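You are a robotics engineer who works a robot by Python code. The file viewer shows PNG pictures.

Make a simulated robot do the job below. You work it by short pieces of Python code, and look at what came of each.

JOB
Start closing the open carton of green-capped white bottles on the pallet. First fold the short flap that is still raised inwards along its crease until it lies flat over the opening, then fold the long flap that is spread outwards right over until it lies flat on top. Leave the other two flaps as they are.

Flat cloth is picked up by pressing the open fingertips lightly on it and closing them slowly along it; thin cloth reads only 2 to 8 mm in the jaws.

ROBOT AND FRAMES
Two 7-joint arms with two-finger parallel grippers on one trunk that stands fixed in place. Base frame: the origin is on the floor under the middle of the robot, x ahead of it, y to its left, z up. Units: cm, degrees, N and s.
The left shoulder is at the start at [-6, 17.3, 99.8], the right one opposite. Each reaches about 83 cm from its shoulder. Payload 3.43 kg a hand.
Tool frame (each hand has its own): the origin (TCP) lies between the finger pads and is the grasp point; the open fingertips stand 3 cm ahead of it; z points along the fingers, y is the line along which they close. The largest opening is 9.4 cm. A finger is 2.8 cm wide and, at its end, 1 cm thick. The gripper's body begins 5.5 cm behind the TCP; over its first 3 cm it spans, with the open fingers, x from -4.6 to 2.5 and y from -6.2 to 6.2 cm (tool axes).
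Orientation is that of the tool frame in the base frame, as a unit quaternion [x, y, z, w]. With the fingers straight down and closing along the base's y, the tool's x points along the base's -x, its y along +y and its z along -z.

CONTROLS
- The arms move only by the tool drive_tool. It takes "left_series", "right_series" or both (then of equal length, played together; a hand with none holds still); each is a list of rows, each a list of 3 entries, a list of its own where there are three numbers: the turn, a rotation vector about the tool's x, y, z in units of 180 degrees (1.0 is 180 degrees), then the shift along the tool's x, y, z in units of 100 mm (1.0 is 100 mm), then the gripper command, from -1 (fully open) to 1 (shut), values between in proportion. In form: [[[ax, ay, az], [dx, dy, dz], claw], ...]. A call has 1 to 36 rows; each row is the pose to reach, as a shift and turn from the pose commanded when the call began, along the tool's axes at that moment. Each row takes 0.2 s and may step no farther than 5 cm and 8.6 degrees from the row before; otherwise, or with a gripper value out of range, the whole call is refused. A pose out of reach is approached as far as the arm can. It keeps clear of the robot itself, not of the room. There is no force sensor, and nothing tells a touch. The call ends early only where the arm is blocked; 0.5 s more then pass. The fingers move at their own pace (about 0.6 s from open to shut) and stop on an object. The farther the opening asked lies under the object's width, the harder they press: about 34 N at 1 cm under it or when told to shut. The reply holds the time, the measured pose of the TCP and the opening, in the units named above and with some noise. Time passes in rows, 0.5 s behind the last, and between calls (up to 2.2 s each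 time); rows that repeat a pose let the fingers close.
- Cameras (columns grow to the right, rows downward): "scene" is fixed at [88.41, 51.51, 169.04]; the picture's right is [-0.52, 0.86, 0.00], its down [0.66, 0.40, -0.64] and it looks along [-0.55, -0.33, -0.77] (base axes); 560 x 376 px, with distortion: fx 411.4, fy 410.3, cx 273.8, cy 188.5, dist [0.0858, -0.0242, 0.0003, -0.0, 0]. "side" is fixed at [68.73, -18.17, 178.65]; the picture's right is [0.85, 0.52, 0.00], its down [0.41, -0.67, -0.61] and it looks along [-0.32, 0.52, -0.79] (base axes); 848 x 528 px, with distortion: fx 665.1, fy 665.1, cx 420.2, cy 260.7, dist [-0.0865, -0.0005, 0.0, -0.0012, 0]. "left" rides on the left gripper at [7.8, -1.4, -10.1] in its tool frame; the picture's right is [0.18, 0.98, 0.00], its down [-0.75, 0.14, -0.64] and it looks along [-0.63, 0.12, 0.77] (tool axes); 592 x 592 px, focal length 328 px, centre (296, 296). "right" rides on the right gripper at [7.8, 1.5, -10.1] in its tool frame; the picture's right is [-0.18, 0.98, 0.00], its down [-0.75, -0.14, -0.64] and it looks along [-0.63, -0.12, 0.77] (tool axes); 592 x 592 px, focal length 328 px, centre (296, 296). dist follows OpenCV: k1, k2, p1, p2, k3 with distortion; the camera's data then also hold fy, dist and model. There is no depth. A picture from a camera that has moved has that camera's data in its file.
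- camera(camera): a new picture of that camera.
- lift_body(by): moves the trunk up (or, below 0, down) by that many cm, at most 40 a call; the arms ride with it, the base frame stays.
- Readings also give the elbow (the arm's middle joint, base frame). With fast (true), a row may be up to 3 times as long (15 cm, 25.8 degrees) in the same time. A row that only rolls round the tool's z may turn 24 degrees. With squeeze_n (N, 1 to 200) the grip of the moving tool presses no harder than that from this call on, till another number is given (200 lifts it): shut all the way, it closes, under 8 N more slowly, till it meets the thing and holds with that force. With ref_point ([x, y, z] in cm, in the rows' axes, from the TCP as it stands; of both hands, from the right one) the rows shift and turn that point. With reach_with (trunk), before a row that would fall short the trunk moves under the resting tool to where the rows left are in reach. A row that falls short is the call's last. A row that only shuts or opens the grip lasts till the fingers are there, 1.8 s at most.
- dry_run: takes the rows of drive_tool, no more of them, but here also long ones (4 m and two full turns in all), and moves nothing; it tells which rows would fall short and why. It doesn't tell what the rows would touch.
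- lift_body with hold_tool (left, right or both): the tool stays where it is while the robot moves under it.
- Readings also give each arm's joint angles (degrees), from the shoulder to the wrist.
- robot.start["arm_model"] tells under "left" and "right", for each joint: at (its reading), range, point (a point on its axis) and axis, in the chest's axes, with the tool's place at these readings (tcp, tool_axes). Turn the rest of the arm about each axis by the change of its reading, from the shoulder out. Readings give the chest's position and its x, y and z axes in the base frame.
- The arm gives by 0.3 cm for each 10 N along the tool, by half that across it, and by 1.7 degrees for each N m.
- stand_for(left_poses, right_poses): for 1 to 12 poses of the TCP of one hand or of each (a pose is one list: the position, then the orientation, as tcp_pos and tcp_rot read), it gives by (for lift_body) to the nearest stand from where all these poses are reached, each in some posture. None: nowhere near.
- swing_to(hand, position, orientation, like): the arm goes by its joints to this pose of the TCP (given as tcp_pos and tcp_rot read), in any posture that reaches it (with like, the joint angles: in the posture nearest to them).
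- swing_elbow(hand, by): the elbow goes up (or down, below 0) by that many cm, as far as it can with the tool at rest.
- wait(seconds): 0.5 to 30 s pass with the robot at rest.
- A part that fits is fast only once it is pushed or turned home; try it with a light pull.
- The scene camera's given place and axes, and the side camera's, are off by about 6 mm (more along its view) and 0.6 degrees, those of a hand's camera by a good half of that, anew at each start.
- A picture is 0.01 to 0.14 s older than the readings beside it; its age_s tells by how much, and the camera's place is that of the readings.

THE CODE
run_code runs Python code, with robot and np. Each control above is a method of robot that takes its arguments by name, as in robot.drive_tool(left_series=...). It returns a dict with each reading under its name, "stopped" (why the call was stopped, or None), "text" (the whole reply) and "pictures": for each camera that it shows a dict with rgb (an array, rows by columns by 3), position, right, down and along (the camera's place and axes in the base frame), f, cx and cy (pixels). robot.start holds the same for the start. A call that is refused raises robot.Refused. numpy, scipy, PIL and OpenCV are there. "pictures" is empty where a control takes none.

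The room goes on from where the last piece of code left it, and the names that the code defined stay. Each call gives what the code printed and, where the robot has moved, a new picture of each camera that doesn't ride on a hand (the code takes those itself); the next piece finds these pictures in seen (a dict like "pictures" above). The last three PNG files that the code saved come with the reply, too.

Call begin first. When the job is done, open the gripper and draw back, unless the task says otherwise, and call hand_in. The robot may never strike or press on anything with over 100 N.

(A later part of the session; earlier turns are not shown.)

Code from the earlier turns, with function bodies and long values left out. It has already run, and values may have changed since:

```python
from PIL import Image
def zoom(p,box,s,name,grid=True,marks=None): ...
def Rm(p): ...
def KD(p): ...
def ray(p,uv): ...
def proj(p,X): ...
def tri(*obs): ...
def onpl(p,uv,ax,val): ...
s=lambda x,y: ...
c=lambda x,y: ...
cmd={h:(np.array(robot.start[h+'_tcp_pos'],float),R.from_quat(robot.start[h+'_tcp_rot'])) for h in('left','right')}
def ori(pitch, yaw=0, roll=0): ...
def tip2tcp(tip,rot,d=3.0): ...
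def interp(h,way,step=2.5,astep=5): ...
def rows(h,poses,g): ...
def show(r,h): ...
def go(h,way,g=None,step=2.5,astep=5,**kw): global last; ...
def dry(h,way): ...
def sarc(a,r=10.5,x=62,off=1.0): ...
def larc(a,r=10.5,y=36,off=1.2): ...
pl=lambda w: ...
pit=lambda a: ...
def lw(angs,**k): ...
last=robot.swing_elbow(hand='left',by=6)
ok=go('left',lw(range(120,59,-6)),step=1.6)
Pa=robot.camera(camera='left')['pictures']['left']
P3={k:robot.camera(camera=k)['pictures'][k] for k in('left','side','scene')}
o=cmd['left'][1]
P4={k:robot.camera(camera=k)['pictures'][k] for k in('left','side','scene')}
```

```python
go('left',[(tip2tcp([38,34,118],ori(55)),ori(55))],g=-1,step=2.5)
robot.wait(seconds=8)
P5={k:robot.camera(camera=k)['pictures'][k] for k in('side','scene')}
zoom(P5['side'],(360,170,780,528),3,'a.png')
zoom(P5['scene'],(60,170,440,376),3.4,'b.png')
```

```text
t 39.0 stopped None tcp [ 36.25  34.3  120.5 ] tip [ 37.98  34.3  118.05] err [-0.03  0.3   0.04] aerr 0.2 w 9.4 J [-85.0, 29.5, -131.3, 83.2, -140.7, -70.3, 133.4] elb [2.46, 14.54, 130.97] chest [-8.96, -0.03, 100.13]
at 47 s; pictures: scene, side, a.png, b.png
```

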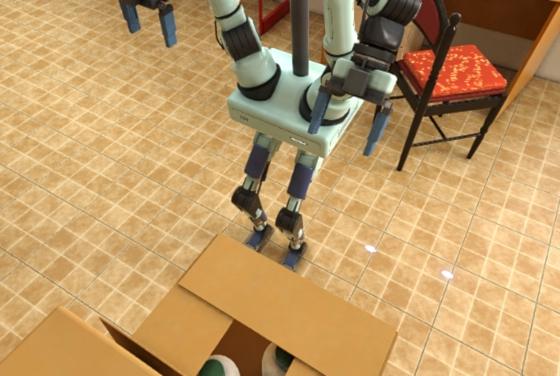

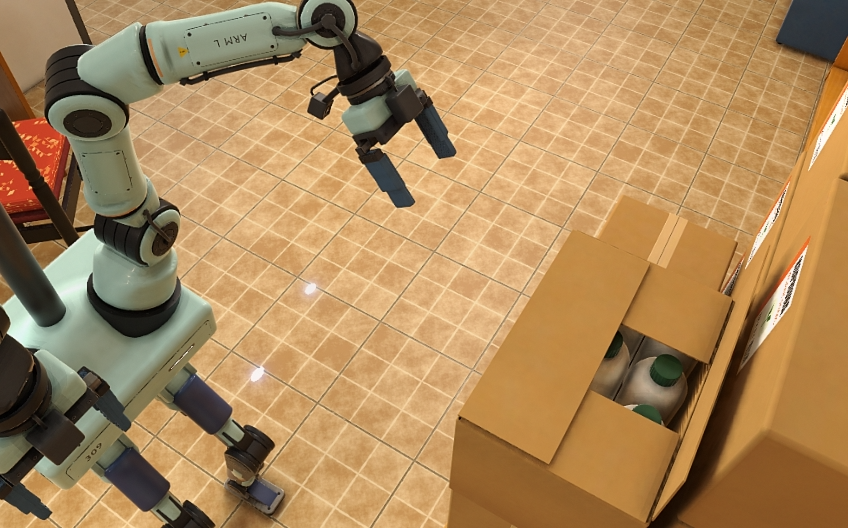

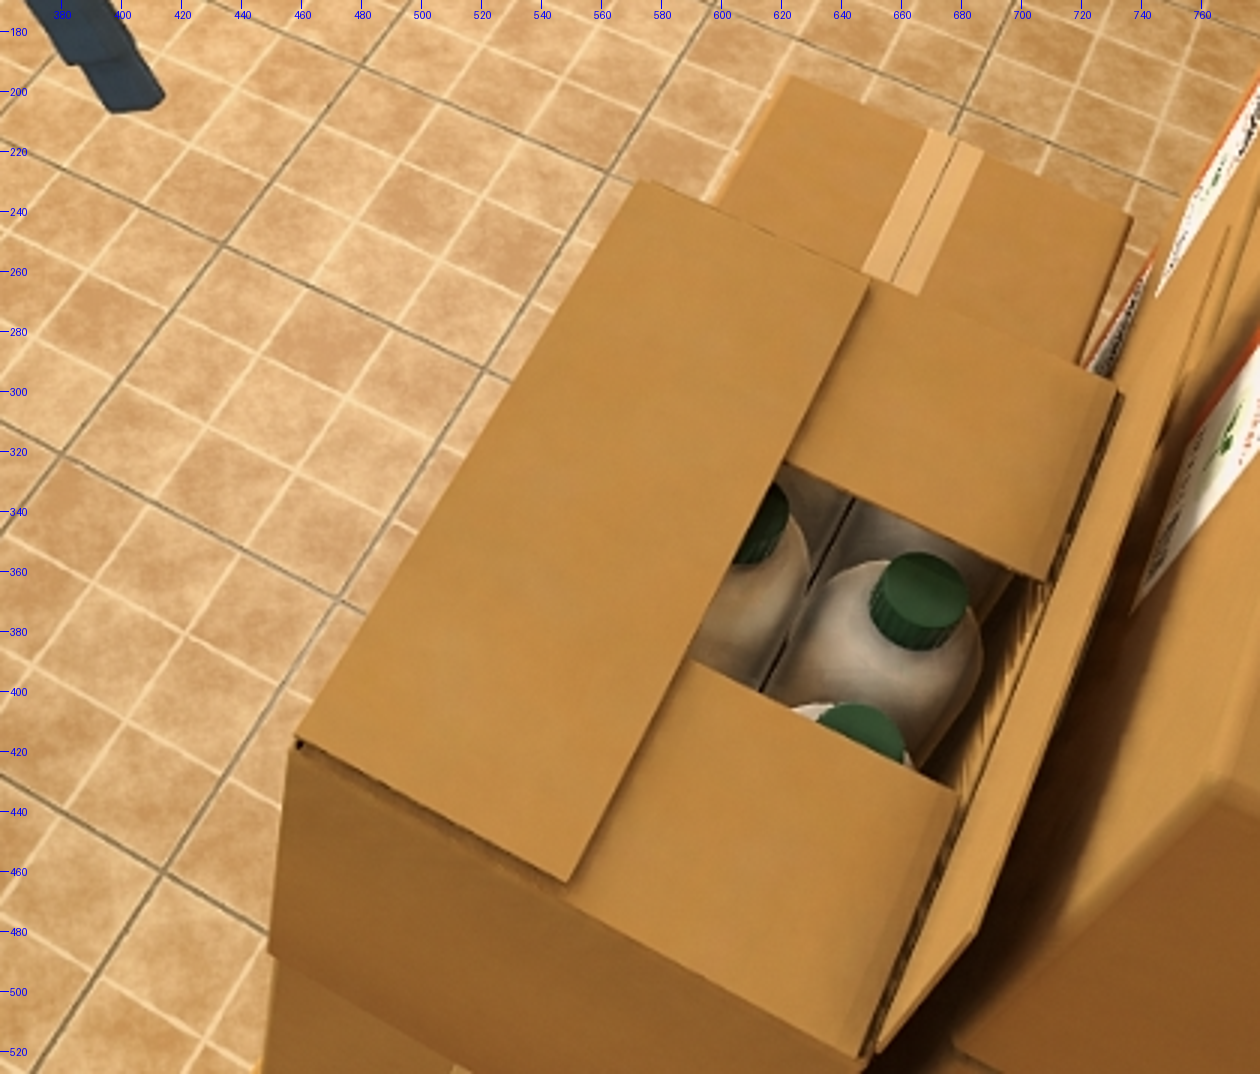

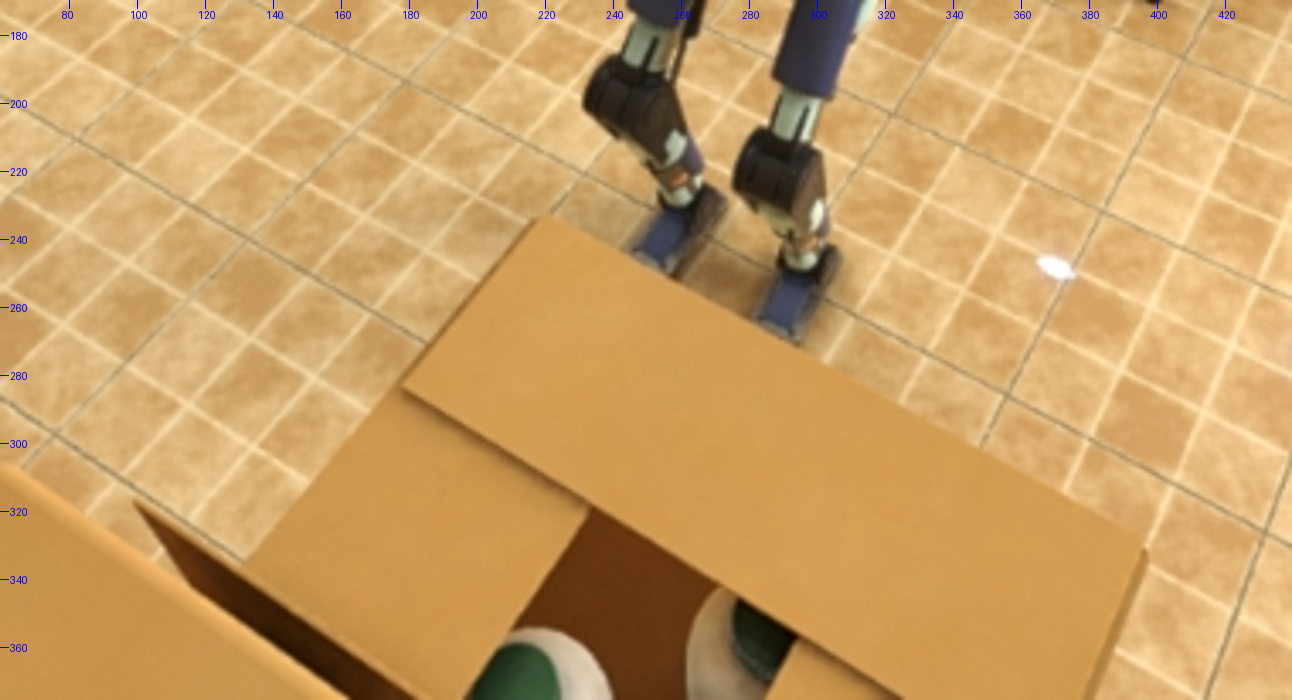

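Request:
hand_in()

```text
Handed in.
```

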